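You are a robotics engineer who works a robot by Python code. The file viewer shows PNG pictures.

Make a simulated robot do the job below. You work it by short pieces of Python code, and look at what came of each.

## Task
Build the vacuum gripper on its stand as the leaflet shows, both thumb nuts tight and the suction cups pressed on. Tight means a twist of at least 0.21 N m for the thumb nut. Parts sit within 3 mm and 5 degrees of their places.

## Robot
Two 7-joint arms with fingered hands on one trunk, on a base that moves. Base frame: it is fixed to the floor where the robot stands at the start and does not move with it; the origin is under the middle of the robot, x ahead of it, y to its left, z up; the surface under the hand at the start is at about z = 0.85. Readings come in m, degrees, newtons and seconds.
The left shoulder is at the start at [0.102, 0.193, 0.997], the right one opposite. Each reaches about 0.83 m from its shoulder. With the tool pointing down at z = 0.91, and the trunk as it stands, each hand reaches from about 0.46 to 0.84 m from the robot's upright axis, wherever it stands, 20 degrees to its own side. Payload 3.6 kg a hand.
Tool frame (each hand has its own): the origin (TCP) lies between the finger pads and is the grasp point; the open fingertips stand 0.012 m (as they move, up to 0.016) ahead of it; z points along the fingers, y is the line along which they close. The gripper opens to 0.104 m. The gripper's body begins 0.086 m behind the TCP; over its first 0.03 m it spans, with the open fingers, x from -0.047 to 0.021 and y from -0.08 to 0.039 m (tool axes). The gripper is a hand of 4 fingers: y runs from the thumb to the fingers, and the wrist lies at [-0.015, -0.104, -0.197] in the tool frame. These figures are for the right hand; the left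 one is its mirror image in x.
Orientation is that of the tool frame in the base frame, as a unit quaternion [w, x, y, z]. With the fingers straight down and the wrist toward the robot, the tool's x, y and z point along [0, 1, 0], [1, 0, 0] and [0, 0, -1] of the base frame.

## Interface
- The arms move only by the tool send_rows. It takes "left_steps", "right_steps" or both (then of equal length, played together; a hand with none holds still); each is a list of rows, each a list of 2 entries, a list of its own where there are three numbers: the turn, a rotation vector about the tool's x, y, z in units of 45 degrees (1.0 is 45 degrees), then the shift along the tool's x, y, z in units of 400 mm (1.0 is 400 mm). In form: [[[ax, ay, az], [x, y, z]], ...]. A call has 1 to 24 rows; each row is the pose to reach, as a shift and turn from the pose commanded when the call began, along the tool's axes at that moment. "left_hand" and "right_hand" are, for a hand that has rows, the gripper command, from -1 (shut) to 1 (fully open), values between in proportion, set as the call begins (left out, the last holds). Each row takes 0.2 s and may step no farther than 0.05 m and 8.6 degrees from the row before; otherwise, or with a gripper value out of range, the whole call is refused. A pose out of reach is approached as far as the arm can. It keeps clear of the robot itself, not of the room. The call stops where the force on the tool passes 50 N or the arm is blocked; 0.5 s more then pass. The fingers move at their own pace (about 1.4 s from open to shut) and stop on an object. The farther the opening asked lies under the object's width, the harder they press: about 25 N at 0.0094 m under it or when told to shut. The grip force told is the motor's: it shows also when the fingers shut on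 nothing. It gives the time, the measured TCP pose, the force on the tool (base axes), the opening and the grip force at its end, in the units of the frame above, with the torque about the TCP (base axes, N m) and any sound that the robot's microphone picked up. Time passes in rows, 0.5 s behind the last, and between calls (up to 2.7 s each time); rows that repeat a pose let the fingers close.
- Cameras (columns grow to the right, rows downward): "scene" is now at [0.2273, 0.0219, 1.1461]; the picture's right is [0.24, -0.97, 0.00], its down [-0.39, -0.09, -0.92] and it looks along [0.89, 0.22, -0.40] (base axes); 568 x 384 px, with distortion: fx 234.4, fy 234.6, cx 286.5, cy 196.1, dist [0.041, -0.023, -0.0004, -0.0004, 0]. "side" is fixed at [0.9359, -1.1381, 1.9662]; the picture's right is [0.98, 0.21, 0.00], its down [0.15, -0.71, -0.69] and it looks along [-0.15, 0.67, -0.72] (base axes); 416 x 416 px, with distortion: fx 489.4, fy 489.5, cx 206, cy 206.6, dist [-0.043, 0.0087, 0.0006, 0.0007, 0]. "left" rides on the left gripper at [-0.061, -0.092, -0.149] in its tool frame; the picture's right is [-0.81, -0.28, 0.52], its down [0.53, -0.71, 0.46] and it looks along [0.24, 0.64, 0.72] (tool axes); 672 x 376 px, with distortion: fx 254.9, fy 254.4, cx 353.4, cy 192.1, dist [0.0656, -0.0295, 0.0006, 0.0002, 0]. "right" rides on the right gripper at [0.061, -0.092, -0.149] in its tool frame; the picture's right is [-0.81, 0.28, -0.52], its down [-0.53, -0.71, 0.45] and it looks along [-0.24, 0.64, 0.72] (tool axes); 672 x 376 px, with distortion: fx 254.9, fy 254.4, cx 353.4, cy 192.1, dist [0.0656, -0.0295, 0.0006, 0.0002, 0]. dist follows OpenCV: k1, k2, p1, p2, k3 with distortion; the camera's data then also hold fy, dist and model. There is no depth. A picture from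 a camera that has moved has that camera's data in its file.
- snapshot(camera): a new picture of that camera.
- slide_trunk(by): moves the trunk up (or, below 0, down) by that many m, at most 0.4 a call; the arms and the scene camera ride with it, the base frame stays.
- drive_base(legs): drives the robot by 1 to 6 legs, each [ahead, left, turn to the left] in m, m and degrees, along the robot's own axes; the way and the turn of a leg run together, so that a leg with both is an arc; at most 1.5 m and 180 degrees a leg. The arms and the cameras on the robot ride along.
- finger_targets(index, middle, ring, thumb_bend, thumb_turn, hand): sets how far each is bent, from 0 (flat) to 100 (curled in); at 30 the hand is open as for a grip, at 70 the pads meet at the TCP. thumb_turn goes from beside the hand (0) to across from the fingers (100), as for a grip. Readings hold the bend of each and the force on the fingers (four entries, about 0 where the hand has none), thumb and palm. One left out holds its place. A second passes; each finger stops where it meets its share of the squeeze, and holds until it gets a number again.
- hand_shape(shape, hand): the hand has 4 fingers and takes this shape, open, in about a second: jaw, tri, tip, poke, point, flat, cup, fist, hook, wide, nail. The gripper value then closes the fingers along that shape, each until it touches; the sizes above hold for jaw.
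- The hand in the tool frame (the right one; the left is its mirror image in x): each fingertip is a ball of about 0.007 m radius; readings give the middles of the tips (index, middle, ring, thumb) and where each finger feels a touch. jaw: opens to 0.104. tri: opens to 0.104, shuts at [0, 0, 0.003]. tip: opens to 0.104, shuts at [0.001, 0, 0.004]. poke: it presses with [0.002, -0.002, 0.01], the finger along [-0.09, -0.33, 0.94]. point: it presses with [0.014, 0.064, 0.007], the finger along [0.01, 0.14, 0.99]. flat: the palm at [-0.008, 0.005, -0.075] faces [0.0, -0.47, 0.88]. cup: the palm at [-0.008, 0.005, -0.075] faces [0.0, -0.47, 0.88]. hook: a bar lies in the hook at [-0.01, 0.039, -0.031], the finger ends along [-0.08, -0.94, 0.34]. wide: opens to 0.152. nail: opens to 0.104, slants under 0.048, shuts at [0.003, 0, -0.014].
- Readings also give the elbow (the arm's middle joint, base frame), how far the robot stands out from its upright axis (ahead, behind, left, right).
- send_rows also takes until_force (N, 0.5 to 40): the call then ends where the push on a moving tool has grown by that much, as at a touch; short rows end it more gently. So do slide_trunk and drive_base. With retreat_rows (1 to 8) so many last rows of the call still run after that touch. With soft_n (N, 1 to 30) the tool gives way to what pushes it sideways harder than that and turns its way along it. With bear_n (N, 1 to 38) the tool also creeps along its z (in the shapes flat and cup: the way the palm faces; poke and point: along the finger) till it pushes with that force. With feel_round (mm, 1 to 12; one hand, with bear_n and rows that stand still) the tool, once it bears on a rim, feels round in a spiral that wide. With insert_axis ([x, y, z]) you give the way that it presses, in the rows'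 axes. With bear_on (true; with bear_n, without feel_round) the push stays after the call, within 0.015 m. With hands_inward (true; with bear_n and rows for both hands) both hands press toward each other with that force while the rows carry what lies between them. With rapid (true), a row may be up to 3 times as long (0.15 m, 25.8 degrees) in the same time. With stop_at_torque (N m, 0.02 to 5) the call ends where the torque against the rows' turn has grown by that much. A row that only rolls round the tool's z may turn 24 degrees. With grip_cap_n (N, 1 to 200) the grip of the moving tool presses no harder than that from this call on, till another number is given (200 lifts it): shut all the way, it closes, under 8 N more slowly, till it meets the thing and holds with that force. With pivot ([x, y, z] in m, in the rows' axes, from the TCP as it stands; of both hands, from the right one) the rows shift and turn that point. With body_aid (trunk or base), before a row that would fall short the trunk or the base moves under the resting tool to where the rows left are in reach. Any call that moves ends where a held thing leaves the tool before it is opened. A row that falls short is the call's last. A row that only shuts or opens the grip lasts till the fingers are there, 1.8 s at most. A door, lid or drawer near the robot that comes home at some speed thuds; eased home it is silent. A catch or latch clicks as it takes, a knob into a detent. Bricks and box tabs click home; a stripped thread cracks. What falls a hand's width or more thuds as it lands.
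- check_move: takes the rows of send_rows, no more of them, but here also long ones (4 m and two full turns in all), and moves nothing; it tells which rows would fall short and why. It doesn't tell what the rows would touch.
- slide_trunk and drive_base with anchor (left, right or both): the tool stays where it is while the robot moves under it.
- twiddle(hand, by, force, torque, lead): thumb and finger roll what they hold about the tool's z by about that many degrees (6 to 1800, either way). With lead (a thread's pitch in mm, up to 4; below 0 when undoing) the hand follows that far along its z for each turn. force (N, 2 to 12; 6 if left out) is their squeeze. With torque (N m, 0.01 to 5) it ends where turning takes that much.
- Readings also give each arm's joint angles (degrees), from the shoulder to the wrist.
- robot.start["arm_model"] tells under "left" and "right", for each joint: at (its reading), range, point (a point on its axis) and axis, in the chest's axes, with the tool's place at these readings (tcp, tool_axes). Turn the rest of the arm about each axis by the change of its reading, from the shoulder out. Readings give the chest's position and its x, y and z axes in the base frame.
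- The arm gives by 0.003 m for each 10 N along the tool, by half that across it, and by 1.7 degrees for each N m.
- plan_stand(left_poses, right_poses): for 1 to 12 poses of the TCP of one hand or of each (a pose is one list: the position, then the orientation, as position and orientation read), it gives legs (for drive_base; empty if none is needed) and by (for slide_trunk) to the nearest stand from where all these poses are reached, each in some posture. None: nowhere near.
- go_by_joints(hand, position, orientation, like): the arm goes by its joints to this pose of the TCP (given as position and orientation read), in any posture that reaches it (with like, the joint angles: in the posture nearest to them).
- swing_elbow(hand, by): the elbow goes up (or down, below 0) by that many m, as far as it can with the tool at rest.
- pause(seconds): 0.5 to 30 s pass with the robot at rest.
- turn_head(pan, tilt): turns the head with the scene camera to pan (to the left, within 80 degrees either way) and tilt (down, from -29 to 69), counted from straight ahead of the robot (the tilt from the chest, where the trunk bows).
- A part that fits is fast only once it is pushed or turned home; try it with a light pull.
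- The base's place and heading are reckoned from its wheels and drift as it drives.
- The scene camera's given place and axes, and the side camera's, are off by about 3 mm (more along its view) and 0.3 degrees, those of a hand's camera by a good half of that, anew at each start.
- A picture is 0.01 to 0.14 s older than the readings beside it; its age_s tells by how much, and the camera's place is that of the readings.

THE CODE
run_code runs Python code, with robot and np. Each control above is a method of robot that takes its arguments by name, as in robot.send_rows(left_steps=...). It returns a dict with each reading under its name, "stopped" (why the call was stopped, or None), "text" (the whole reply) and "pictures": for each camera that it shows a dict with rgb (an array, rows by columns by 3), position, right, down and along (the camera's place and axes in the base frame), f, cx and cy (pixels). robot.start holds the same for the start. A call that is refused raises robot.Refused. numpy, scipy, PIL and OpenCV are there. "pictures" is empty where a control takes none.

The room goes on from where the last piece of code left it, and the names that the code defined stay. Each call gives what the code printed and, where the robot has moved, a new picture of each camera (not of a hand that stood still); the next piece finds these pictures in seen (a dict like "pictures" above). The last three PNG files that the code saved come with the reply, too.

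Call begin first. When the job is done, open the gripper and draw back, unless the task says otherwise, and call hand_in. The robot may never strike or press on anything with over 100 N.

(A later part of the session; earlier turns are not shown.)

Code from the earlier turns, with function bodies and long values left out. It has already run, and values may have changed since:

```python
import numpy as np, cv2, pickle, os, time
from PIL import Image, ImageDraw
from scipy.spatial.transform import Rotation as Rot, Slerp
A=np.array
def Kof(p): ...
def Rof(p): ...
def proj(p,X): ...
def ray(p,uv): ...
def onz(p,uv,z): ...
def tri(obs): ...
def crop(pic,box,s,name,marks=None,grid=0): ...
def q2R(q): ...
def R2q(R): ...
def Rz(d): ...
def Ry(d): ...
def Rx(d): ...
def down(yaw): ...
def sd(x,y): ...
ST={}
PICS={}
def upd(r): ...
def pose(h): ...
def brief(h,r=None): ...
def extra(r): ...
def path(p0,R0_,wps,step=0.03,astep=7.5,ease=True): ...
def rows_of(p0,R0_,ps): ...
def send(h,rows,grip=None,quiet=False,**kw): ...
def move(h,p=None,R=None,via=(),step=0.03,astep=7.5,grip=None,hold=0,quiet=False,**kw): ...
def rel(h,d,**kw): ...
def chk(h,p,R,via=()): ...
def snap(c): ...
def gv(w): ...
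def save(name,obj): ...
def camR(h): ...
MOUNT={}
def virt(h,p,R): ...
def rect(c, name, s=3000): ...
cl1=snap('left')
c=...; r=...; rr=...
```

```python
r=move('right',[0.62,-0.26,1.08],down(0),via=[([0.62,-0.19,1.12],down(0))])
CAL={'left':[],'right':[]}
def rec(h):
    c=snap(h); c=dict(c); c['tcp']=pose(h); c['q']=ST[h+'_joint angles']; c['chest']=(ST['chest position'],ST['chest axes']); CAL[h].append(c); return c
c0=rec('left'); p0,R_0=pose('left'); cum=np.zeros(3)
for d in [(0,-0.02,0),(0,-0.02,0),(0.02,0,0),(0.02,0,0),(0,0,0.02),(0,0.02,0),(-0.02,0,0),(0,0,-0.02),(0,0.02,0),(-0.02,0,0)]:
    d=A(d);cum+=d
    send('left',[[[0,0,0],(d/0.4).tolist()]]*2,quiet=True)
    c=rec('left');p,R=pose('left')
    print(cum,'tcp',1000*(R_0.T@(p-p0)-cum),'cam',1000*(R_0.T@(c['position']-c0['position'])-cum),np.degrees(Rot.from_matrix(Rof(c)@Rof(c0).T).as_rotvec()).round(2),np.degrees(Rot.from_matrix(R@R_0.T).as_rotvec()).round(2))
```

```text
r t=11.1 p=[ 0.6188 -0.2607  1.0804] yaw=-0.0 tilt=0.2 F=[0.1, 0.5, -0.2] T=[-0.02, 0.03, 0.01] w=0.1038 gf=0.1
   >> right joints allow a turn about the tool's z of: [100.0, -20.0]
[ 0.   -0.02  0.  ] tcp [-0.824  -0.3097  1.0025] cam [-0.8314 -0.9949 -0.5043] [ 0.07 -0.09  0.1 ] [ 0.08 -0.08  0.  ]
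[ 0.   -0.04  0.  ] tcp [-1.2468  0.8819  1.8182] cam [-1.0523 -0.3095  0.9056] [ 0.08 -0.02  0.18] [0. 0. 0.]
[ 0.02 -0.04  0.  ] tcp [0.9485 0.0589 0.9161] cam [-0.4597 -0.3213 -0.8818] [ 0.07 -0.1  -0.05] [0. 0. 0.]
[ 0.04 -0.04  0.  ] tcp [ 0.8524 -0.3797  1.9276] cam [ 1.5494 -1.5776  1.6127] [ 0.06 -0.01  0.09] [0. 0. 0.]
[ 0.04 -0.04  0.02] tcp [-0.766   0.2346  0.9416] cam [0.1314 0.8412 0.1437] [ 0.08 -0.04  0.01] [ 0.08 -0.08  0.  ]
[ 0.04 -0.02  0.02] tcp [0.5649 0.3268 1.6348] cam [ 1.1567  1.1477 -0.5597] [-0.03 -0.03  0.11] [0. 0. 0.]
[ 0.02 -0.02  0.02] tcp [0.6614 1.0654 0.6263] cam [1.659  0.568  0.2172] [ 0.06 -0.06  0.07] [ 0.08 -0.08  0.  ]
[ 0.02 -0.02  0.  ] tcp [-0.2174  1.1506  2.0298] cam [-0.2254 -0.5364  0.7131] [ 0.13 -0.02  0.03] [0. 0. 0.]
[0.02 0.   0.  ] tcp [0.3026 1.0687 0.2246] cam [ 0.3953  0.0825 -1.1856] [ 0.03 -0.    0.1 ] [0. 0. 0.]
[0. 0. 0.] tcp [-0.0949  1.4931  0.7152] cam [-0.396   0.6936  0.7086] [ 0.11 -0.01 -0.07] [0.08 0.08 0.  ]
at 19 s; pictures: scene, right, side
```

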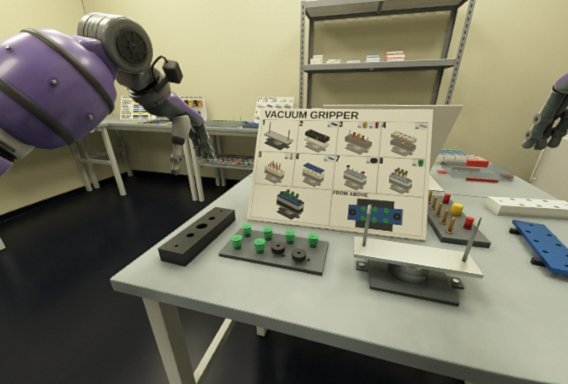

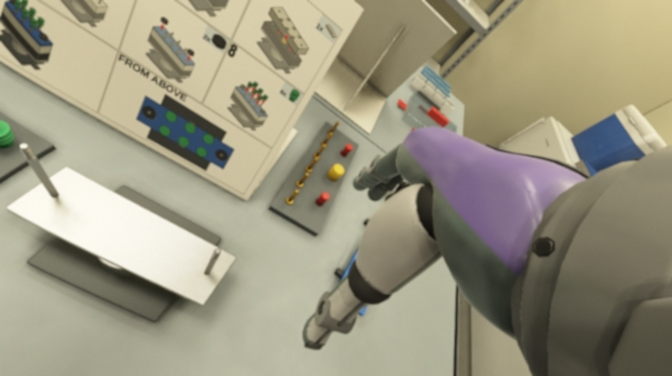

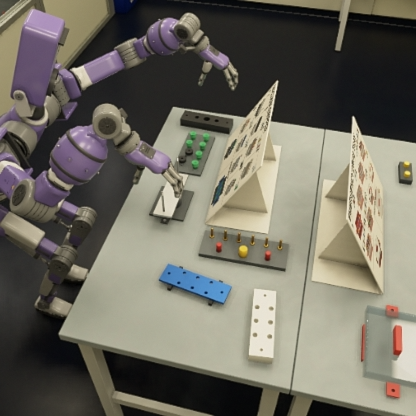

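```python
from scipy.optimize import least_squares
cs=CAL['left']
def gray(c): return cv2.cvtColor(c['rgb'],cv2.COLOR_RGB2GRAY)
mask=np.zeros((376,672),np.uint8); mask[5:370,410:667]=255
pts=cv2.goodFeaturesToTrack(gray(cs[0]),150,0.02,6,mask=mask)
tr=[pts.reshape(-1,2)];ok=np.ones(len(pts),bool);cur=pts
for a,b in zip(cs[:-1],cs[1:]):
    n,s,e=cv2.calcOpticalFlowPyrLK(gray(a),gray(b),cur,None,winSize=(13,13),maxLevel=4)
    bk,s2,e=cv2.calcOpticalFlowPyrLK(gray(b),gray(a),n,None,winSize=(13,13),maxLevel=4)
    ok&=(s.ravel()>0)&(np.linalg.norm((bk-cur).reshape(-1,2),axis=1)<0.3); cur=n; tr.append(n.reshape(-1,2))
tr=A(tr)[:,ok]; print(tr.shape, np.median(tr[-1]-tr[0],0))
cmd=np.cumsum([(0,0,0),(0,-0.02,0),(0,-0.02,0),(0.02,0,0),(0.02,0,0),(0,0,0.02),(0,0.02,0),(-0.02,0,0),(0,0,-0.02),(0,0.02,0),(-0.02,0,0)],0)@R_0.T
base=np.mean([c['position'] for c in cs]-cmd,0)
X0=[tri([(c,tr[i,j]) for i,c in enumerate(cs)])[0] for j in range(tr.shape[1])]
n=len(cs)
def f(x):
    dp=x[:3*n].reshape(n,3);dr=x[3*n:6*n].reshape(n,3);X=x[6*n:].reshape(-1,3);res=[]
    for i,c in enumerate(cs):
        cc=dict(c);cc['position']=base+cmd[i]+dp[i];M=Rot.from_rotvec(dr[i]).as_matrix()@Rof(c);cc['right'],cc['down'],cc['along']=M.T
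        res.append(((proj(cc,X)-tr[i])/0.25).ravel())
    return np.r_[np.concatenate(res),dp.ravel()/0.001,dr.ravel()/np.radians(0.05)]
s=least_squares(f,np.r_[np.zeros(6*n),np.ravel(X0)],loss='soft_l1',x_scale=0.001,max_nfev=30)
dp=s.x[:3*n].reshape(n,3)
print(np.std(s.fun))
print(np.c_[1000*dp,1000*(A([c['position'] for c in cs])-base-cmd),np.degrees(s.x[3*n:6*n].reshape(n,3))].round(2))
crop(PICS['right'],(0,100,360,376),3,'a.png',grid=20)
```

```text
(11, 54, 2) [ 0.6807 -1.183 ]
0.8358266198088535
[[-0.12  0.08  0.95  0.04 -0.17  0.11  0.01 -0.02 -0.03]
 [-0.6  -0.   -0.19 -0.97 -1.    0.61  0.03  0.02  0.  ]
 [ 0.47  0.   -0.22 -0.27 -1.23 -0.8  -0.   -0.02 -0.09]
 [-0.29  0.96  0.15 -0.3  -0.63  0.99 -0.1   0.    0.07]
 [-0.28 -0.   -0.21 -1.52  1.37 -1.53 -0.01 -0.02 -0.01]
 [-0.28 -0.01  0.36  0.88 -0.05 -0.03 -0.02 -0.02  0.01]
 [-0.07 -0.21  0.24  1.18  0.98  0.67  0.1   0.02 -0.01]
 [ 0.36  0.11 -0.    0.61  1.48 -0.11  0.05 -0.01  0.02]
 [ 0.29 -0.6  -0.69 -0.49 -0.4  -0.61 -0.02  0.03  0.02]
 [-0.02 -0.27  0.38  0.11  0.23  1.29  0.01  0.01 -0.08]
 [ 0.57  0.1  -0.71  0.74 -0.57 -0.59 -0.03  0.02  0.08]]
at 19 s; pictures: a.png
```

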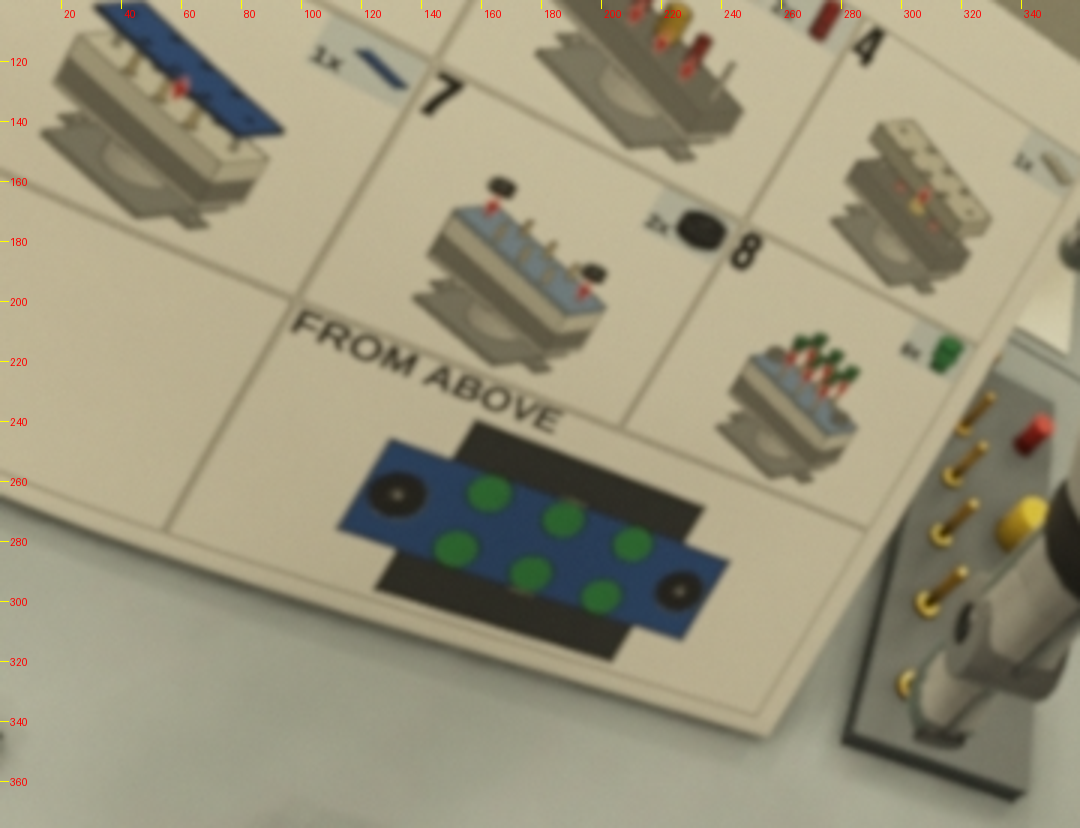

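```python
helpers3 = r'''
EST={}; VAR={}
NOM={'left':A([-0.061,-0.092,-0.149]),'right':A([0.061,-0.092,-0.149])}
def meas(h): return A(ST[h+'_position'],float), q2R(ST[h+'_orientation'])
def reset(h):
    EST[h]=meas(h)[0]; VAR[h]=0.8e-3**2
def fuse(h,z,s=0.9e-3):
    inn=z-EST[h]
    if np.abs(inn).max()>0.0036+2*np.sqrt(VAR[h]): EST[h]=z.copy(); VAR[h]=s*s; return
    k=VAR[h]/(VAR[h]+s*s); EST[h]=EST[h]+k*inn; VAR[h]*=(1-k)
def pose(h): return EST[h].copy(), q2R(ST[h+'_orientation'])
def send(h,rows,grip=None,quiet=False,**kw):
    a={h+'_steps':rows}
    if grip is not None: a[h+'_hand']=float(grip)
    p0,R0_=pose(h)
    r=upd(robot.send_rows(**a,**kw))
    if r['stopped'] or any(k in kw for k in('bear_n','soft_n','body_aid','pivot')): reset(h)
    else:
        d=A(rows[-1][1])*0.4; ang=np.linalg.norm(rows[-1][0])*45
        EST[h]=p0+R0_@d; VAR[h]+=(0.08e-3)**2+(0.004*np.linalg.norm(d))**2+(ang*1e-5)**2
        if np.linalg.norm(d)>2e-4 or ang>0.1: fuse(h,meas(h)[0])
    if not quiet: brief(h); extra(r)
    return r
def move(h,p=None,R=None,via=(),step=0.03,astep=7.5,grip=None,hold=2,quiet=False,**kw):
    p0,R0_=pose(h)
    if p is None:p=p0
    if R is None:R=R0_
    ps=path(p0,R0_,list(via)+[(p,R)],step,astep)
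    ps+= [ps[-1]]*hold
    r=None
    while ps:
        ch,ps=ps[:24],ps[24:]
        r=send(h,rows_of(p0,R0_,ch),grip=grip,quiet=quiet or bool(ps),**kw)
        if r['stopped']:
            if ps or quiet: brief(h); extra(r)
            break
        p0,R0_=ch[-1]
    return r
LASTC={}
def shot(h,n=1,tag=None):
    ims=[]
    for i in range(n):
        c=dict(snap(h)); ims.append(c['rgb'].astype(float))
    c['rgb']=np.clip(np.mean(ims,0)+.5,0,255).astype(np.uint8)
    c['name']=h
    if h in NOM:
        p,R=pose(h)
        if h not in LASTC or np.linalg.norm(LASTC[h]-c['position'])>4e-4: fuse(h,c['position']-R@NOM[h])
        LASTC[h]=c['position'].copy()
        p,R=pose(h)
        c['raw_position']=c['position']; c['rawR']=Rof(c); c['tcp']=(p,R); c['var']=VAR[h]; c['w']=ST[h+'_grip_width']; c['tips']=ST[h+'_fingertips']
        applycal(c)
    if tag: SH[tag]=c
    return c
SH={}
HE={'left':np.zeros(6),'right':np.zeros(6)}
def applycal(c):
    h=c['name'];p,R=c['tcp']
    c['position']=p+R@(NOM[h]+HE[h][:3])
    M=c['rawR']@Rot.from_rotvec(HE[h][3:]).as_matrix(); c['right'],c['down'],c['along']=M.T
    return c
def ctl(name,**kw):
    r=upd(getattr(robot,name)(**kw)); 
    if r.get('stopped'): print('STOP',r['stopped'])
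    extra(r); return r
def ortho(c,x0,x1,y0,y1,z,s=4000,name=None,marks=None):
    # top view: picture up = +x, left = +y
    H,W=int((x1-x0)*s),int((y1-y0)*s)
    yy,xx=np.meshgrid(y1-(np.arange(W)+.5)/s,x1-(np.arange(H)+.5)/s)
    X=np.stack([xx,yy,np.full_like(xx,z)],-1).reshape(-1,3)
    Xc=(X-c['position'])@Rof(c); n=Xc[:,:2]/Xc[:,2:]; r2=(n**2).sum(1,keepdims=True);k=c['dist']
    nd=n*(1+k[0]*r2+k[1]*r2*r2)+np.c_[2*k[2]*n[:,0]*n[:,1]+k[3]*(r2[:,0]+2*n[:,0]**2),k[2]*(r2[:,0]+2*n[:,1]**2)+2*k[3]*n[:,0]*n[:,1]]
    m=(nd*[c['f'],c['fy']]+[c['cx'],c['cy']]); m[(r2[:,0]>3.0)|(Xc[:,2]<0)]=-10
    m=m.reshape(H,W,2).astype(np.float32)
    im=Image.fromarray(cv2.remap(c['rgb'],m[...,0],m[...,1],cv2.INTER_CUBIC))
    if name or marks is not None:
        d=ImageDraw.Draw(im); g=0.02 if (x1-x0)>0.08 else 0.005
        for x in np.arange(np.ceil(x0/g)*g,x1,g): d.line([0,(x1-x)*s,8,(x1-x)*s],fill=(255,0,0)); d.text((10,(x1-x)*s-5),f'{x:.3f}',fill=(255,0,0))
        for y in np.arange(np.ceil(y0/g)*g,y1,g): d.line([(y1-y)*s,0,(y1-y)*s,8],fill=(255,0,0)); d.text(((y1-y)*s+2,8),f'{y:.3f}',fill=(255,0,0))
        if marks is not None:
            for M in marks:
                u,v=(y1-M[1])*s,(x1-M[0])*s; d.line([u-5,v,u+5,v],fill=(255,0,255));d.line([u,v-5,u,v+5],fill=(255,0,255))
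    if name: im.save(name)
    return im
def sheet(ims,name,cols=None):
    cols=cols or len(ims); rows=(len(ims)+cols-1)//cols
    w=max(i.width for i in ims);h=max(i.height for i in ims)
    o=Image.new('RGB',(w*cols+4*(cols-1),h*rows+4*(rows-1)),(255,255,255))
    for k,i in enumerate(ims): o.paste(i,((k%cols)*(w+4),(k//cols)*(h+4)))
    o.save(name); return o
def around(c,X,r,s,marks=None,grid=10):
    u,v=proj(c,X); return crop(c,(u-r,v-r,u-r+2*r,v-r+2*r),s,None,marks=None if marks is None else proj(c,marks),grid=grid)
'''
open('helpers3.py','w').write(helpers3); exec(helpers3)
reset('left');reset('right')
views=[([0.64,-0.17,1.03],0,0),([0.62,-0.22,1.03],30,0),([0.63,-0.10,1.03],0,0),([0.66,-0.15,1.03],-30,0)]
for i,(p,y,t) in enumerate(views):
    R=Rz(y)@Ry(t)@down(0)
    c=virt('right',p,R); print(proj(c,[[0.608,-0.03,0.98],[0.608,-0.03,0.9],[0.601,-0.187,0.98],[0.601,-0.187,0.9]]).round().tolist())
    chk('right',p,R)
```

```text
[[109.0, 199.0], [124.0, 241.0], [320.0, 314.0], [285.0, 324.0]]
every row is in reach
right fingertips at the last pose, as now bent (base frame): [[0.698, -0.164, 1.028], [0.699, -0.181, 1.027], [0.699, -0.198, 1.031], [0.581, -0.171, 1.029]]
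[[191.0, 85.0], [187.0, 139.0], [280.0, 236.0], [256.0, 262.0]]
right hand would fall short: row 1 (row 1: joint 7 at its end (1 is at the shoulder); short by 0.007 m and 3.0 degrees; another posture of the arm reaches the last pose; with body_aid the robot looks for a place from which the rows are in reach)
right fingertips at the last pose, as now bent (base frame): [[0.667, -0.186, 1.028], [0.676, -0.2, 1.027], [0.685, -0.215, 1.031], [0.569, -0.25, 1.029]]
[[227.0, 240.0], [212.0, 268.0], [394.0, 337.0], [347.0, 341.0]]
every row is in reach
right fingertips at the last pose, as now bent (base frame): [[0.688, -0.094, 1.028], [0.689, -0.111, 1.027], [0.689, -0.128, 1.031], [0.571, -0.101, 1.029]]
[[110.0, 372.0], [127.0, 368.0], [369.0, 329.0], [326.0, 335.0]]
every row is in reach
right fingertips at the last pose, as now bent (base frame): [[0.713, -0.174, 1.028], [0.705, -0.189, 1.027], [0.697, -0.204, 1.031], [0.608, -0.121, 1.029]]
at 19 s; pictures: scene, side
```

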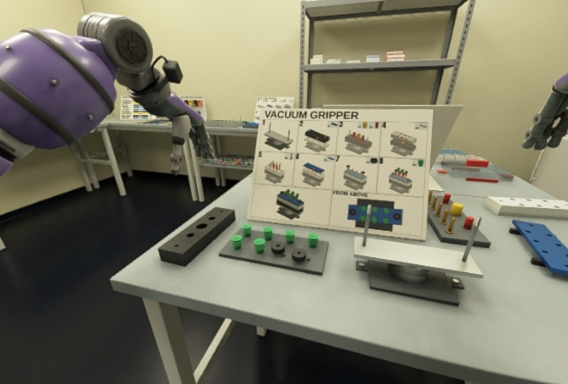

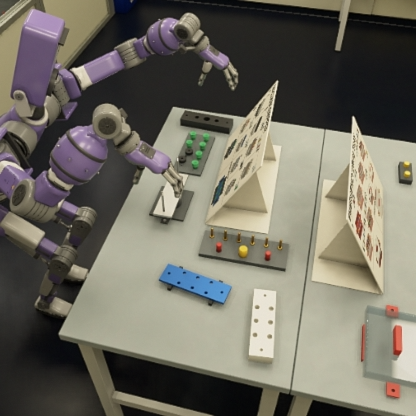

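```python
views=[([0.62,-0.17,1.03],0,0),([0.60,-0.20,1.025],15,0),([0.61,-0.10,1.025],0,0),([0.61,-0.13,1.025],-30,0),([0.60,-0.11,1.03],-60,0),([0.58,-0.13,1.02],0,-15)]
ims=[]
for i,(p,y,t) in enumerate(views):
    R=Rz(y)@Ry(t)@down(0)
    r=move('right',p,R)
    if r['stopped']:break
    c=shot('right',2,f'st{i}'); ims.append(Image.fromarray(c['rgb']))
sheet(ims,'a.png',2)
sheet([around(SH[f'st{i}'],[0.601,-0.187,0.955],40,5) for i in range(len(ims))],'b.png',3)
```

```text
r t=19.9 p=[ 0.6202 -0.1701  1.0305] yaw=0.2 tilt=0.5 F=[0.1, -0.3, 0.3] T=[0.02, -0.03, -0.01] w=0.1038 gf=0.1
   >> right joints allow a turn about the tool's z of: [100.0, -30.0]
r t=20.7 p=[ 0.5999 -0.2001  1.0252] yaw=15.0 tilt=0.5 F=[-0.9, -0.1, -0.7] T=[0.01, -0.02, -0.01] w=0.1038 gf=0.0
   >> right joints allow a turn about the tool's z of: [120.0, -10.0]
r t=22.1 p=[ 0.6102 -0.1     1.0251] yaw=-0.2 tilt=0.4 F=[-0.3, 0.1, 0.6] T=[-0.01, 0.0, 0.02] w=0.1038 gf=0.1
   >> right joints allow a turn about the tool's z of: [90.0, -40.0]
r t=23.3 p=[ 0.61   -0.1303  1.025 ] yaw=-30.0 tilt=0.2 F=[0.4, 0.1, -0.2] T=[0.01, 0.02, -0.02] w=0.1038 gf=0.1
   >> right joints allow a turn about the tool's z of: [70.0, -60.0]
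r t=25.0 p=[ 0.6001 -0.11    1.0297] yaw=-60.1 tilt=0.1 F=[0.2, 0.4, 0.7] T=[0.0, 0.0, 0.0] w=0.1038 gf=0.1
   >> right joints allow a turn about the tool's z of: [40.0, -100.0]
r t=27.4 p=[ 0.5802 -0.13    1.0194] yaw=0.3 tilt=15.0 F=[-0.3, -1.1, -0.5] T=[0.01, 0.01, -0.02] w=0.1038 gf=0.1
   >> right joints allow a turn about the tool's z of: [150.0, -40.0]
at 27 s; pictures: scene, right, side, a.png, b.png
```

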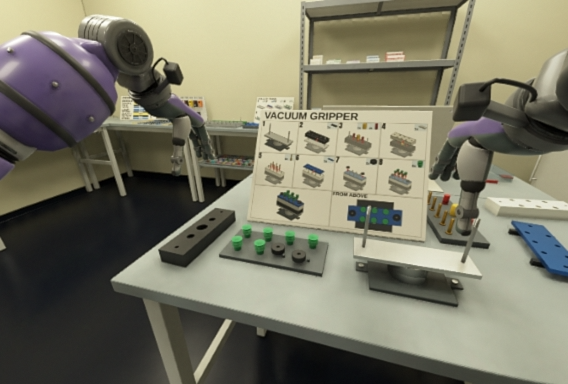

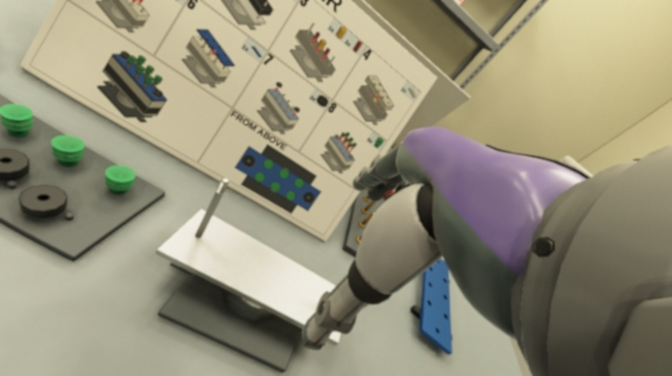

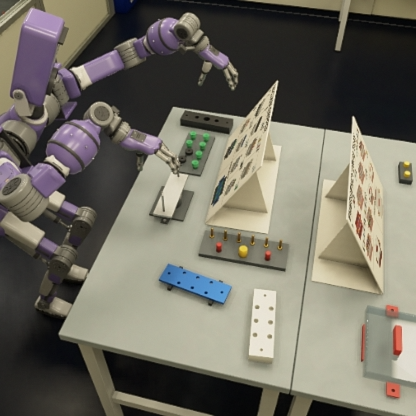

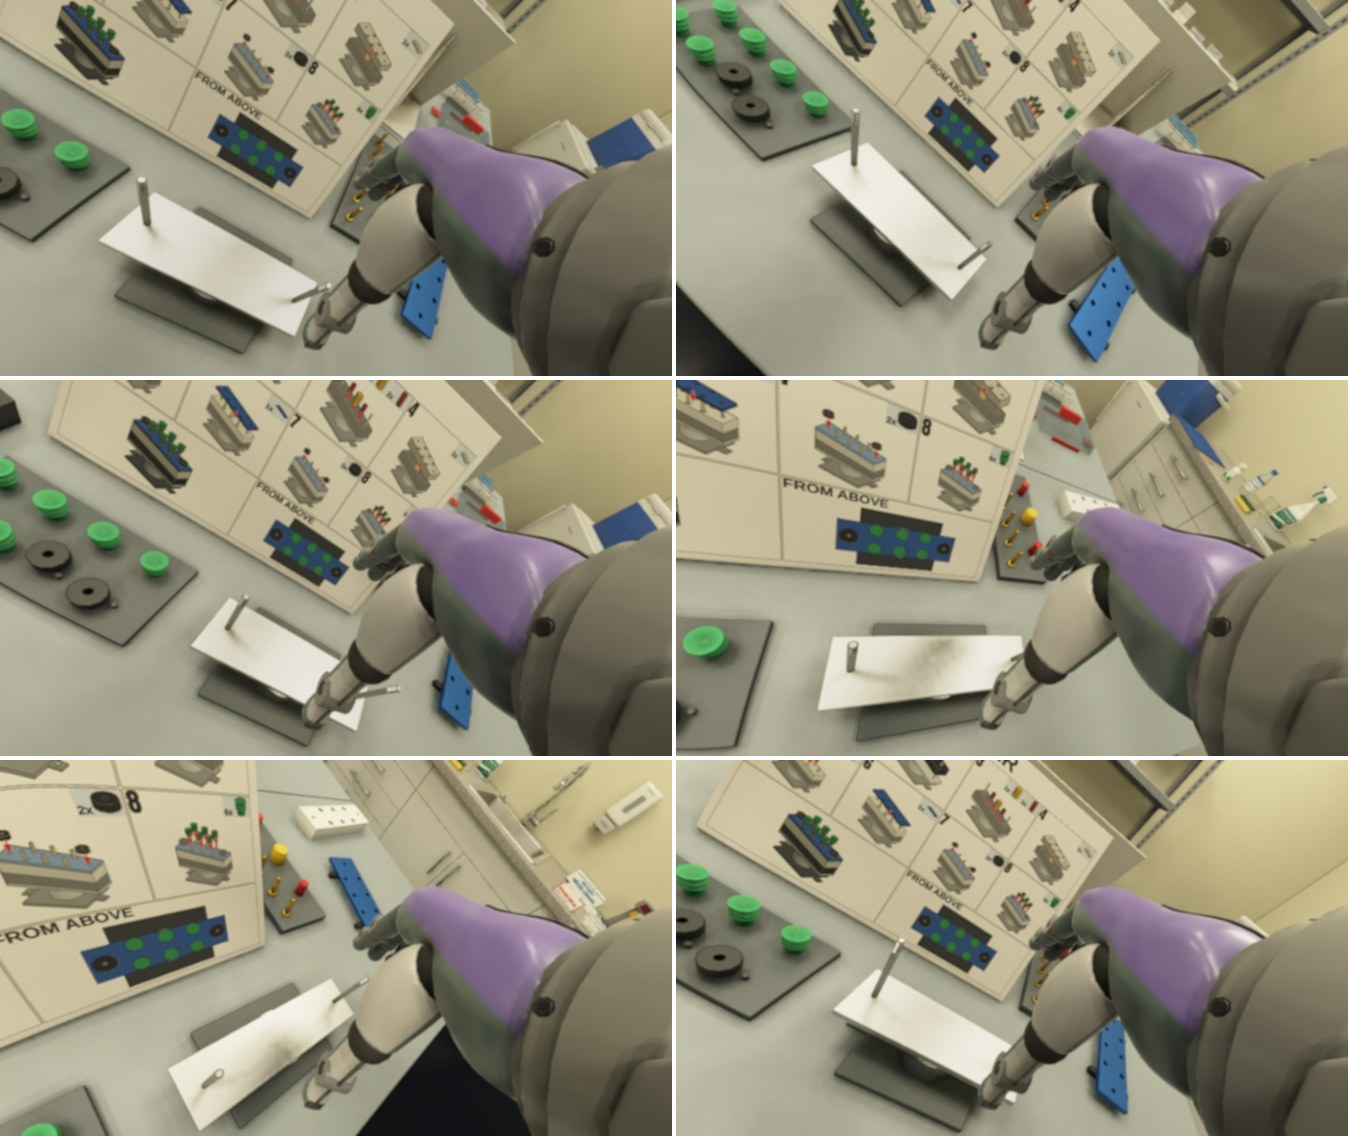

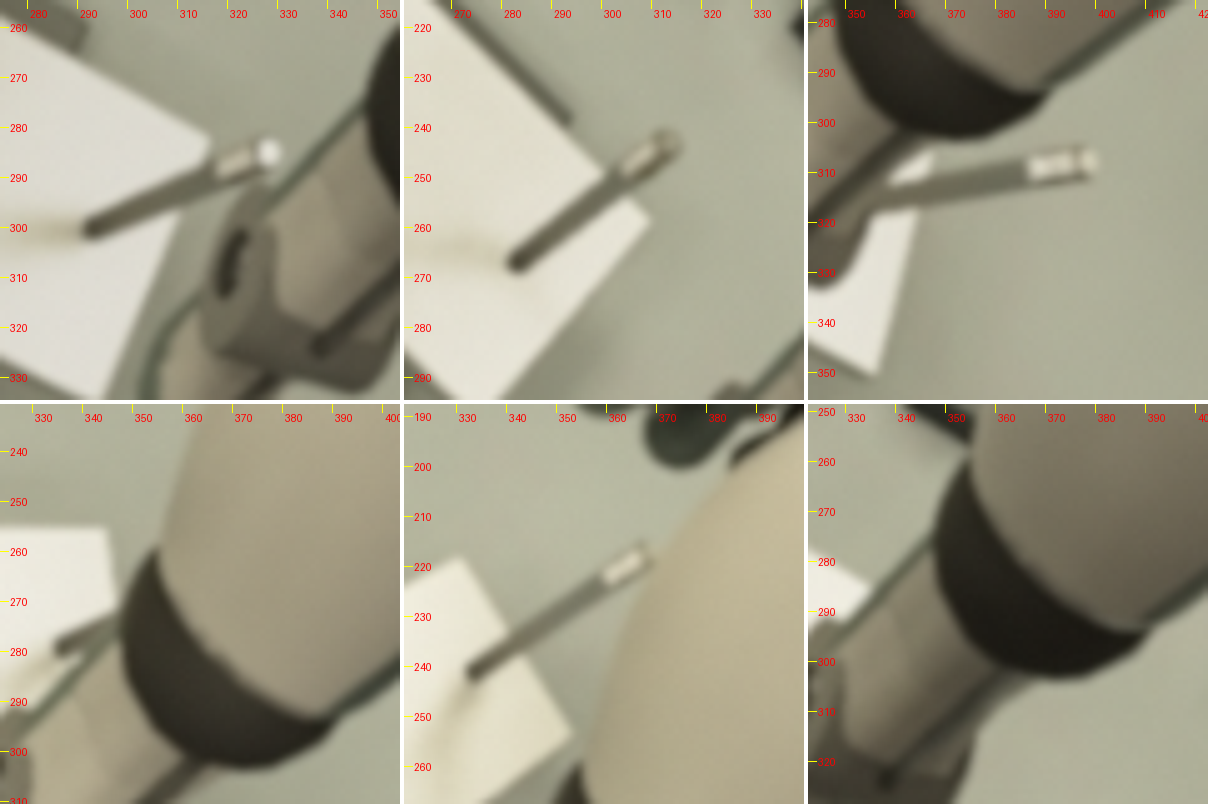

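```python
views=[([0.66,-0.28,1.03],0,0),([0.76,-0.32,1.0],-20,-15),([0.70,-0.48,1.0],-20,-10),([0.70,-0.44,1.0],-60,0)]
ims=[]
for i,(p,y,t) in enumerate(views):
    R=Rz(y)@Ry(t)@down(0)
    r=move('right',p,R)
    if r['stopped']:break
    c=shot('right',2,f'rs{i}'); ims.append(Image.fromarray(c['rgb']))
sheet(ims,'a.png',2)
r=move('right',[0.58,-0.42,1.05],down(-20))
views=[([0.62,0.2,1.0],0,0),([0.62,0.05,1.03],0,0),([0.60,-0.04,1.03],0,0),([0.60,-0.04,1.03],-30,0),([0.6,-0.08,1.03],30,0),([0.6,0.0,1.03],-20,-15)]
for p,y,t in views: chk('left',p,Rz(y)@Ry(t)@down(0))
```

```text
r t=29.1 p=[ 0.6598 -0.2791  1.0299] yaw=0.1 tilt=0.2 F=[0.3, -1.0, 0.0] T=[0.0, 0.0, -0.02] w=0.1038 gf=0.2
   >> right joints allow a turn about the tool's z of: [90.0, -10.0]
r t=30.4 p=[ 0.7593 -0.3196  0.9996] yaw=-20.3 tilt=15.1 F=[-0.1, -0.3, -0.1] T=[0.02, 0.0, -0.02] w=0.1038 gf=0.0
   >> right joints allow a turn about the tool's z of: [50.0, -20.0]
r t=32.1 p=[ 0.7005 -0.48    0.9999] yaw=-20.1 tilt=9.7 F=[-0.1, 0.3, 0.1] T=[-0.01, -0.02, -0.03] w=0.1038 gf=0.0
   >> right joints allow a turn about the tool's z of: [60.0, -10.0]
r t=33.8 p=[ 0.6997 -0.44    0.9999] yaw=-59.6 tilt=0.0 F=[0.4, -0.3, 0.6] T=[0.01, 0.01, -0.02] w=0.1038 gf=0.1
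   >> right joints allow a turn about the tool's z of: [10.0, -40.0]
r t=35.4 p=[ 0.5799 -0.4198  1.0504] yaw=-20.0 tilt=0.4 F=[0.4, -1.6, -0.5] T=[0.0, -0.03, -0.01] w=0.1038 gf=0.0
   >> right joints allow a turn about the tool's z of: [100.0, -20.0]
every row is in reach
left fingertips at the last pose, as now bent (base frame): [[0.677, 0.193, 0.997], [0.678, 0.21, 0.996], [0.679, 0.227, 1.0], [0.56, 0.199, 0.998]]
every row is in reach
left fingertips at the last pose, as now bent (base frame): [[0.677, 0.043, 1.026], [0.678, 0.06, 1.025], [0.679, 0.077, 1.029], [0.56, 0.049, 1.027]]
every row is in reach
left fingertips at the last pose, as now bent (base frame): [[0.657, -0.047, 1.026], [0.658, -0.03, 1.025], [0.659, -0.013, 1.029], [0.54, -0.041, 1.027]]
every row is in reach
left fingertips at the last pose, as now bent (base frame): [[0.647, -0.075, 1.026], [0.656, -0.061, 1.025], [0.665, -0.046, 1.029], [0.548, -0.011, 1.027]]
every row is in reach
left fingertips at the last pose, as now bent (base frame): [[0.653, -0.057, 1.026], [0.645, -0.042, 1.025], [0.637, -0.026, 1.029], [0.548, -0.11, 1.027]]
every row is in reach
left fingertips at the last pose, as now bent (base frame): [[0.651, -0.026, 1.041], [0.658, -0.01, 1.041], [0.663, 0.006, 1.045], [0.546, 0.019, 1.012]]
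at 35 s; pictures: scene, right, side, a.png
```

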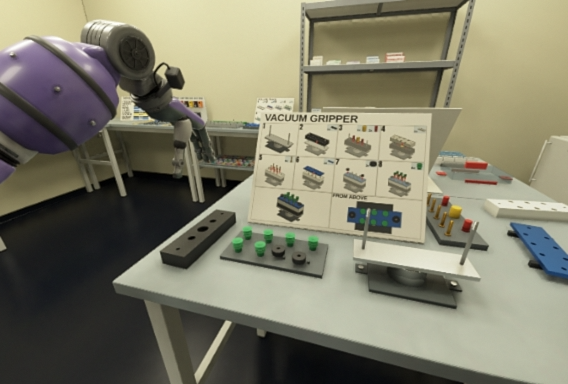

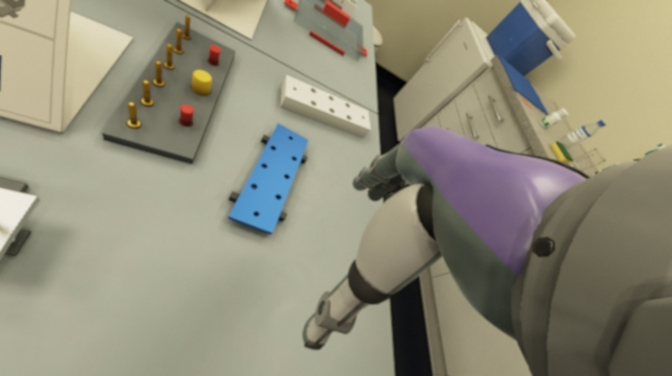

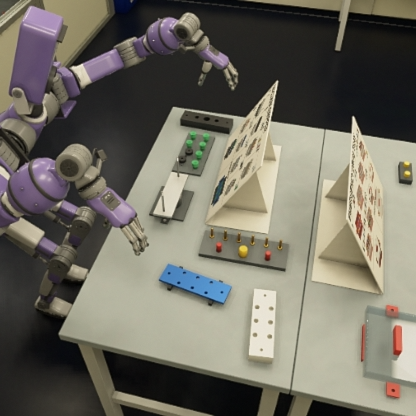

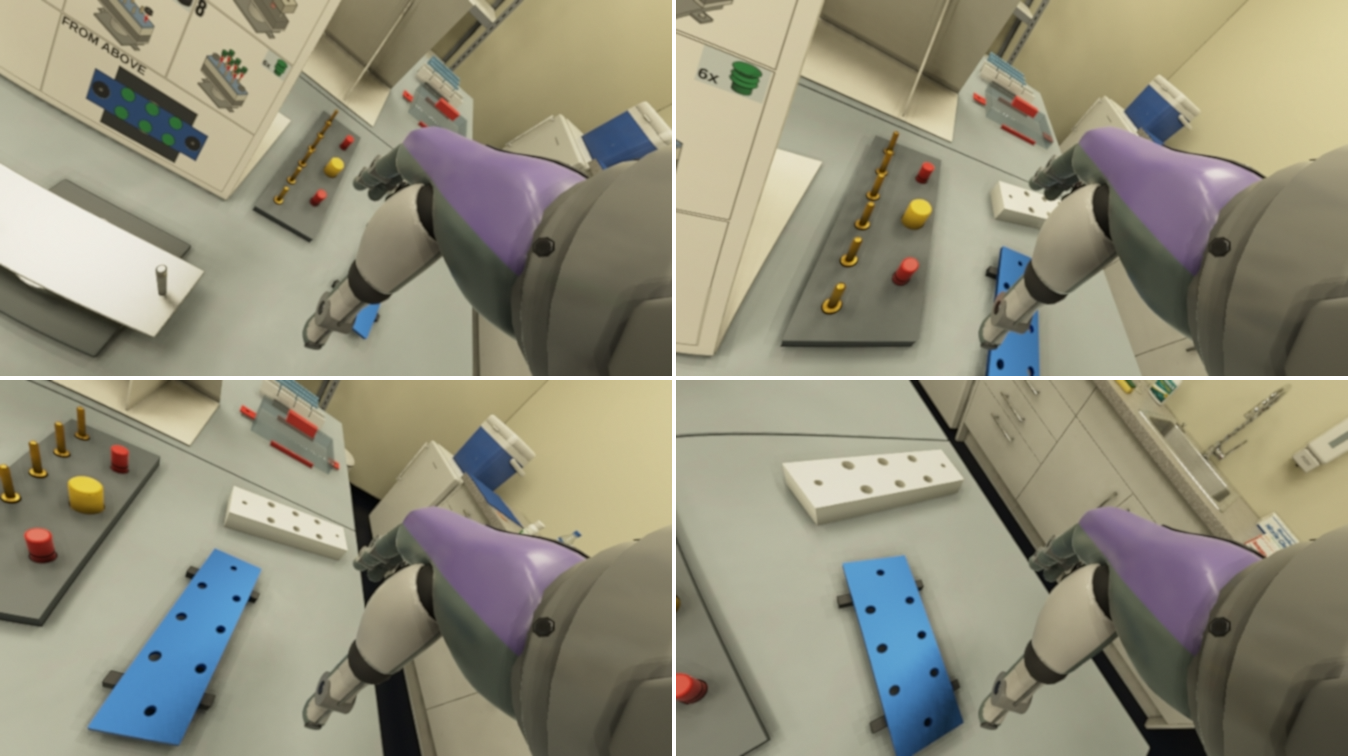

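```python
views=[([0.62,0.22,0.98],0,0),([0.62,0.07,1.03],0,0),([0.60,-0.04,1.03],0,0),([0.60,-0.04,1.03],-30,0),([0.6,-0.08,1.03],30,0),([0.6,0.0,1.03],-20,-15),([0.62,0.0,1.03],55,0),([0.66,0.2,1.03],25,-20)]
ims=[]
for i,(p,y,t) in enumerate(views):
    R=Rz(y)@Ry(t)@down(0)
    r=move('left',p,R)
    if r['stopped']:break
    c=shot('left',2,f'ls{i}'); ims.append(Image.fromarray(c['rgb']))
sheet(ims,'a.png',2)
sheet([around(SH['ls0'],[0.585,0.095,0.87],50,5),around(SH['ls0'],[0.595,0.14,0.87],50,5),around(SH['ls1'],[0.608,-0.03,0.96],50,5),around(SH['ls3'],[0.601,-0.187,0.96],50,5)],'b.png',2)
save('SH',SH)
```

```text
l t=37.3 p=[0.62   0.2191 0.9799] yaw=-0.1 tilt=0.3 F=[0.1, 1.0, 0.2] T=[0.0, 0.0, 0.01] w=0.1036 gf=0.1
   >> left joints allow a turn about the tool's z of: [100.0, -120.0]
l t=39.1 p=[0.6205 0.0702 1.03  ] yaw=-0.0 tilt=0.4 F=[0.4, -0.1, 0.2] T=[0.01, 0.01, 0.0] w=0.1036 gf=0.0
   >> left joints allow a turn about the tool's z of: [100.0, -90.0]
l t=40.8 p=[ 0.6003 -0.0396  1.0299] yaw=0.2 tilt=0.3 F=[1.4, -0.3, 0.5] T=[0.02, 0.01, 0.02] w=0.1036 gf=0.1
   >> left joints allow a turn about the tool's z of: [100.0, -70.0]
l t=42.3 p=[ 0.6003 -0.0399  1.03  ] yaw=-30.3 tilt=0.1 F=[-0.6, -0.1, -0.2] T=[0.04, 0.0, 0.01] w=0.1036 gf=0.1
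   >> left joints allow a turn about the tool's z of: [70.0, -100.0]
l t=44.7 p=[ 0.6    -0.0802  1.0298] yaw=30.2 tilt=0.2 F=[0.0, 0.4, 0.1] T=[0.03, 0.03, 0.04] w=0.1036 gf=0.1
   >> left joints allow a turn about the tool's z of: [130.0, -20.0]
l t=46.7 p=[ 0.6003 -0.0003  1.0302] yaw=-20.1 tilt=15.4 F=[0.5, -0.7, 0.7] T=[0.01, 0.01, 0.01] w=0.1036 gf=0.1
   >> left joints allow a turn about the tool's z of: [120.0, -130.0]
l t=49.4 p=[ 0.6202 -0.      1.0296] yaw=55.2 tilt=0.5 F=[0.5, -0.6, 0.2] T=[0.01, 0.0, -0.02] w=0.1036 gf=0.0
   >> left joints allow a turn about the tool's z of: [150.0, -20.0]
l t=51.3 p=[0.6591 0.1997 1.0304] yaw=24.7 tilt=20.0 F=[0.0, -0.2, 0.6] T=[0.0, -0.01, -0.04] w=0.1036 gf=0.2
   >> left joints allow a turn about the tool's z of: [130.0, -100.0]
at 51 s; pictures: scene, left, side, a.png, b.png
```

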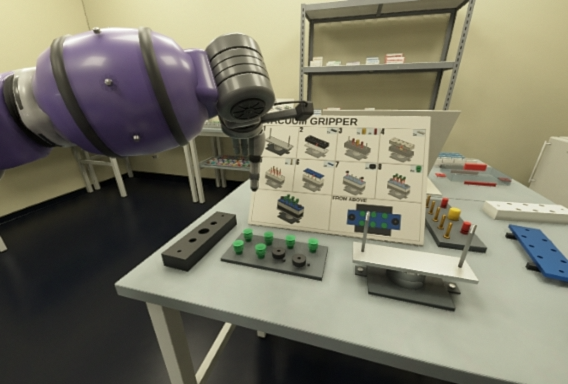

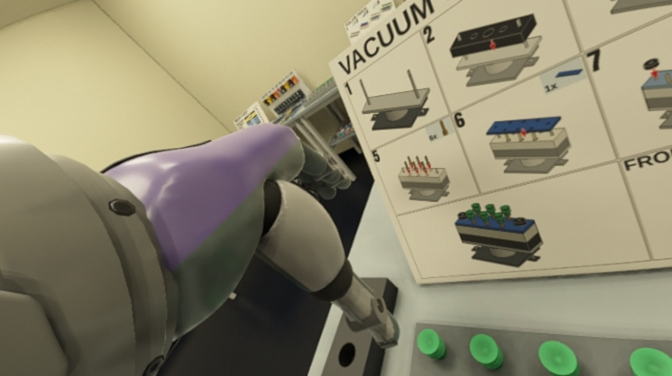

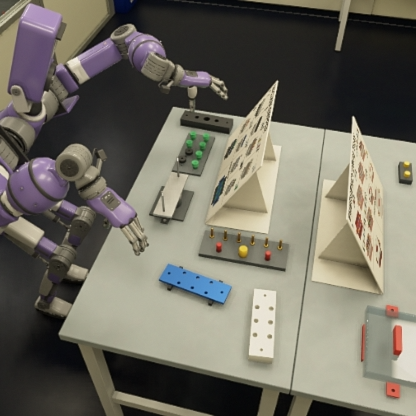

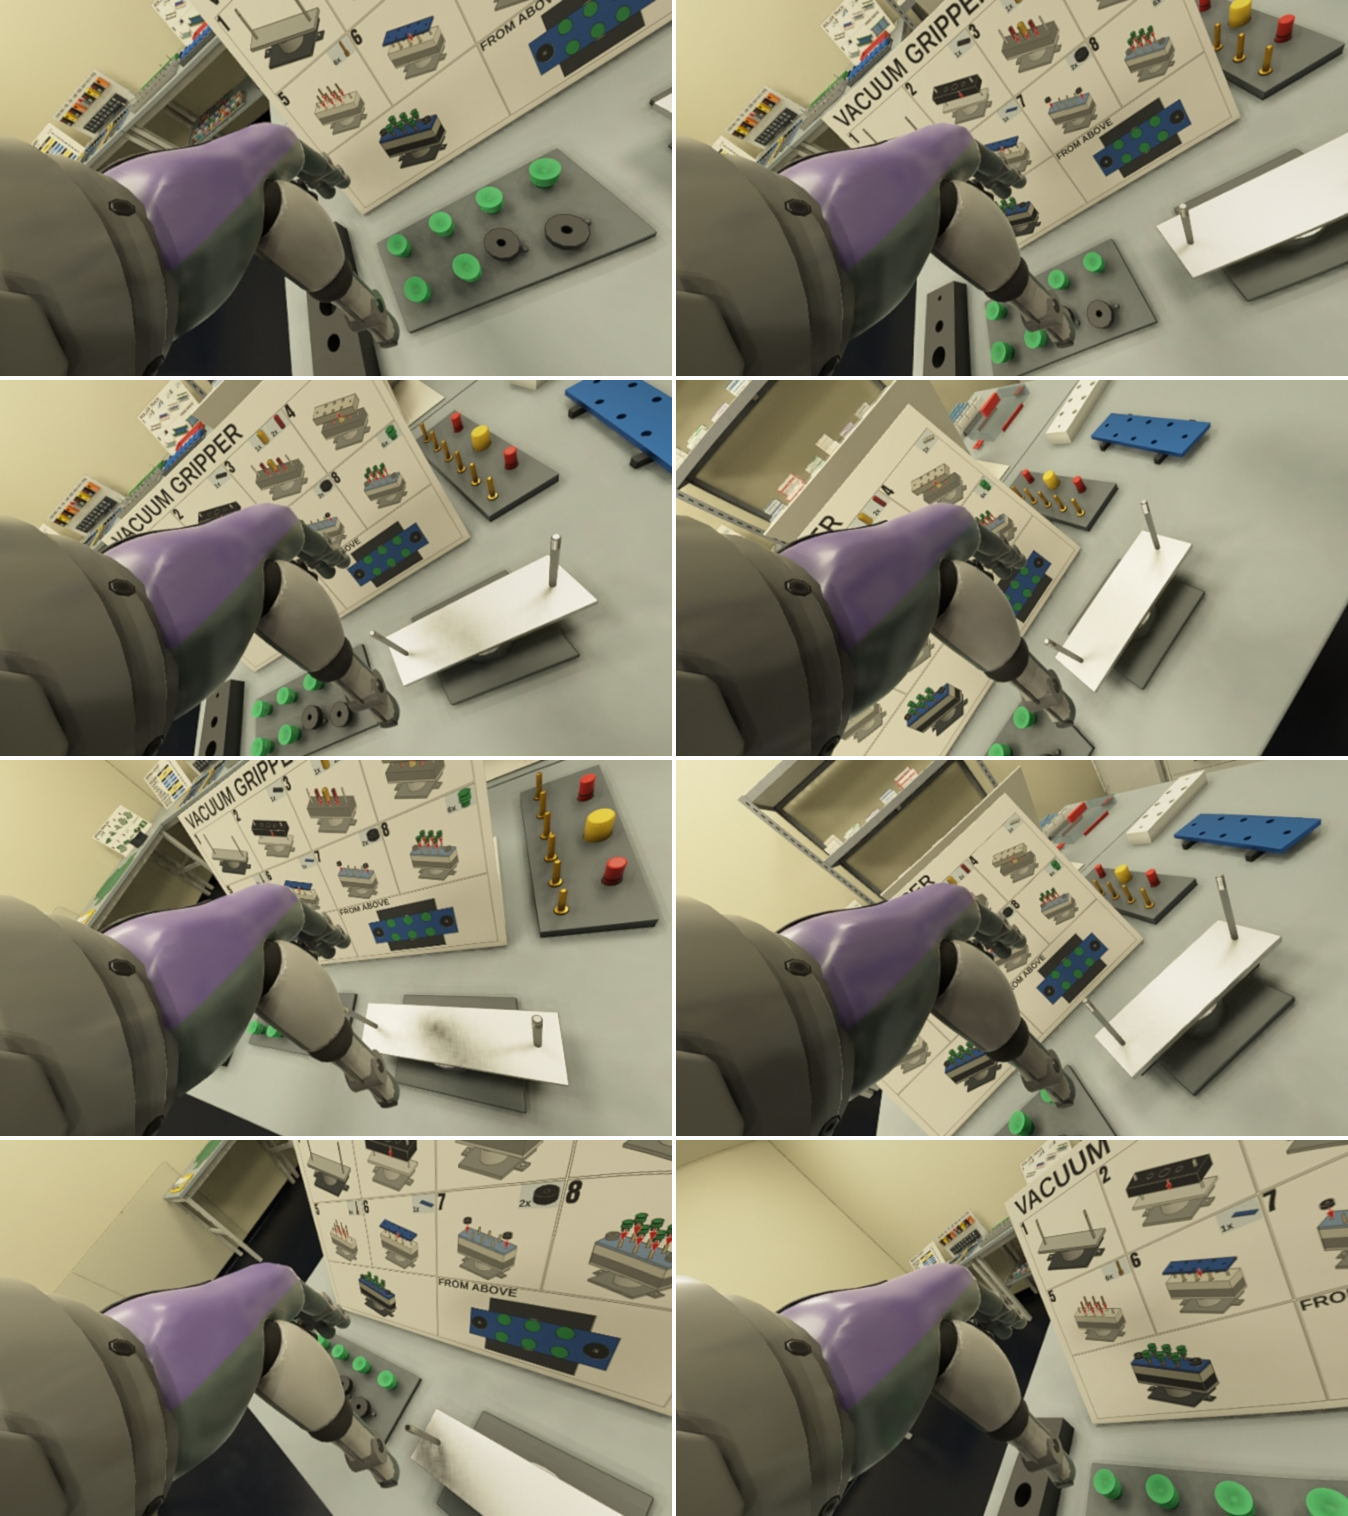

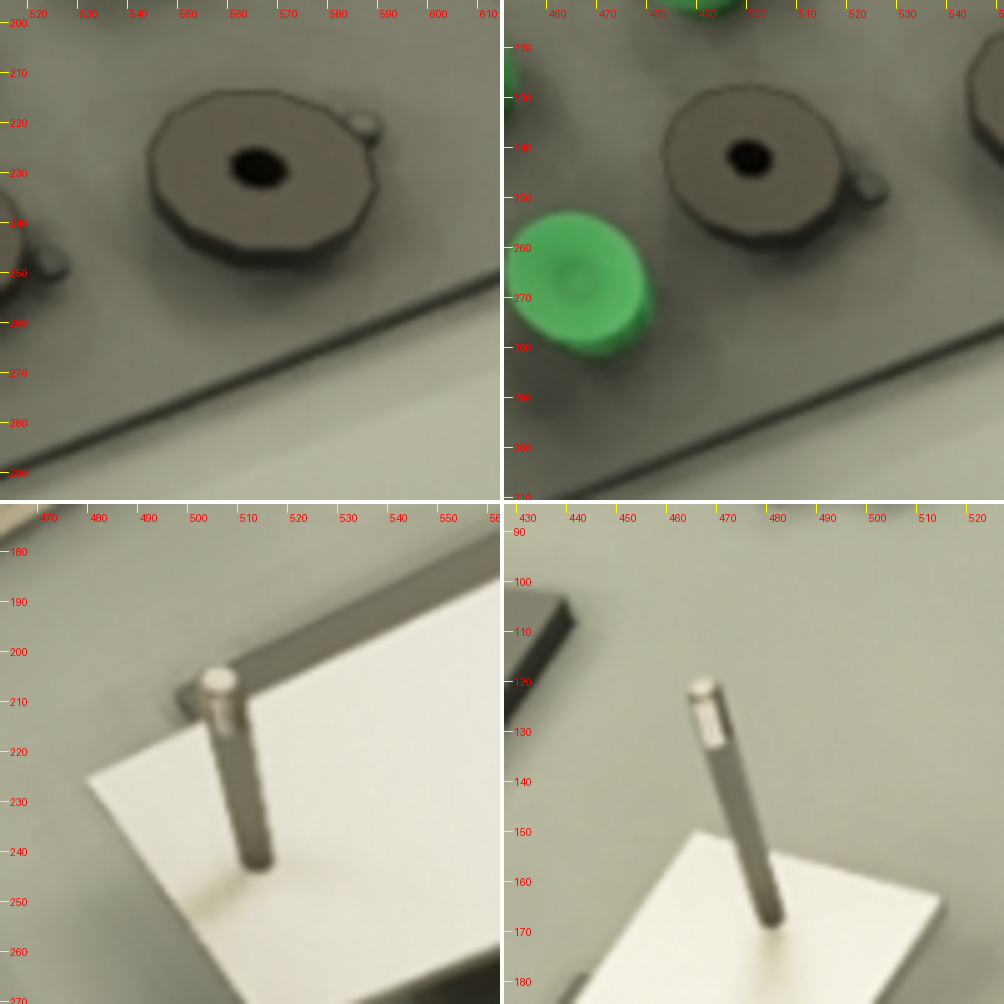

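```python
helpers4 = r'''
from scipy.optimize import least_squares
from scipy.ndimage import map_coordinates, gaussian_filter
def pj(c,X,pos=None,M=None):
    X=np.atleast_2d(X)
    Xc=(X-(c['position'] if pos is None else pos))@(Rof(c) if M is None else M); z=np.maximum(Xc[:,2:],1e-4); n=Xc[:,:2]/z; r2=(n**2).sum(1,keepdims=True);k=c['dist']
    nd=n*(1+k[0]*r2+k[1]*r2*r2)+np.c_[2*k[2]*n[:,0]*n[:,1]+k[3]*(r2[:,0]+2*n[:,0]**2),k[2]*(r2[:,0]+2*n[:,1]**2)+2*k[3]*n[:,0]*n[:,1]]
    m=nd*[c['f'],c['fy']]+[c['cx'],c['cy']]; m[(r2[:,0]>3.0)|(Xc[:,2]<0.01)]=-1000
    return m
def setpose(c,pos,M):
    c['position']=A(pos); c['right'],c['down'],c['along']=M.T; return c
HP={'left':A([[0,130],[100,160],[170,138],[250,118],[295,120],[312,145],[355,170],[355,195],[335,205],[360,270],[400,315],[405,345],[385,353],[340,335],[320,305],[262,265],[225,310],[175,345],[165,376],[0,376]]),
    'right':A([[672,135],[600,168],[510,138],[440,120],[405,125],[390,150],[350,172],[350,195],[372,210],[345,265],[300,315],[298,345],[318,354],[360,335],[385,305],[440,265],[475,315],[520,350],[525,376],[672,376]])}
def handmask(c):
    m=np.full(c['rgb'].shape[:2],255,np.uint8)
    if c.get('name') in HP: cv2.fillPoly(m,[HP[c['name']].astype(np.int32)],0)
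    m[:3]=0;m[-3:]=0;m[:,:3]=0;m[:,-3:]=0
    return m
ey=A([-0.147,0,-0.266]);ey/=np.linalg.norm(ey)
LEAF=[A([0.87,0.245,1.116]),np.stack([A([0,-1.,0]),ey,np.cross([0,-1.,0],ey)],1)]
LS=1200.;LW,LH=int(.42*LS),int(.305*LS)
def leafX(uv,L=None):
    L=L or LEAF; return L[0]+np.c_[uv/LS,np.zeros(len(uv))]@L[1].T
_uv=np.stack(np.meshgrid(np.arange(LW),np.arange(LH)),-1).reshape(-1,2).astype(float)
def leafrect(c):
    m=pj(c,leafX(_uv)).reshape(LH,LW,2).astype(np.float32)
    g=cv2.cvtColor(c['rgb'],cv2.COLOR_RGB2GRAY).astype(np.float32)
    im=cv2.remap(g,m[...,0],m[...,1],cv2.INTER_CUBIC); ok=cv2.remap(handmask(c),m[...,0],m[...,1],cv2.INTER_NEAREST)>0
    J=np.stack([np.gradient(m,axis=1),np.gradient(m,axis=0)],-1); sc=np.sqrt(np.abs(np.linalg.det(J)))
    return im,ok,sc
def match(ref,im,ok,pts,w=13,s=12,thr=0.85):
    out=[]
    for j,(u,v) in enumerate(pts.astype(int)):
        if v-w<0 or u-w<0 or v+w+1>LH or u+w+1>LW or not ok[v-w:v+w+1,u-w:u+w+1].all(): continue
        T=ref[v-w:v+w+1,u-w:u+w+1]; a,b=max(0,v-w-s),max(0,u-w-s)
        I=im[a:v+w+s+1,b:u+w+s+1]; r=cv2.matchTemplate(I,T,cv2.TM_CCOEFF_NORMED); y,x=np.unravel_index(r.argmax(),r.shape)
        if r[y,x]<thr or min(x,y)<1 or y>r.shape[0]-2 or x>r.shape[1]-2: continue
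        g=A([r[y,x+1]-r[y,x-1],r[y+1,x]-r[y-1,x]])/2; hxy=(r[y+1,x+1]+r[y-1,x-1]-r[y+1,x-1]-r[y-1,x+1])/4
        H=A([[r[y,x+1]+r[y,x-1]-2*r[y,x],hxy],[hxy,r[y+1,x]+r[y-1,x]-2*r[y,x]]])
        if np.linalg.eigvalsh(H).max()>-0.002: continue
        d=-np.linalg.solve(H,g)
        if np.abs(d).max()>1: continue
        out.append((j,b+x+w+d[0],a+y+w+d[1]))
    return A(out).reshape(-1,3)
'''
open('helpers4.py','w').write(helpers4); exec(helpers4)
tags=[f'st{i}' for i in range(6)]+['rs0']+[f'ls{i}' for i in range(8)]
RC={t:leafrect(SH[t]) for t in tags}
sheet([Image.fromarray(np.clip(RC[t][0]*RC[t][1],0,255).astype(np.uint8)) for t in tags],'a.png',3)
```

```text
at 51 s; pictures: a.png
```

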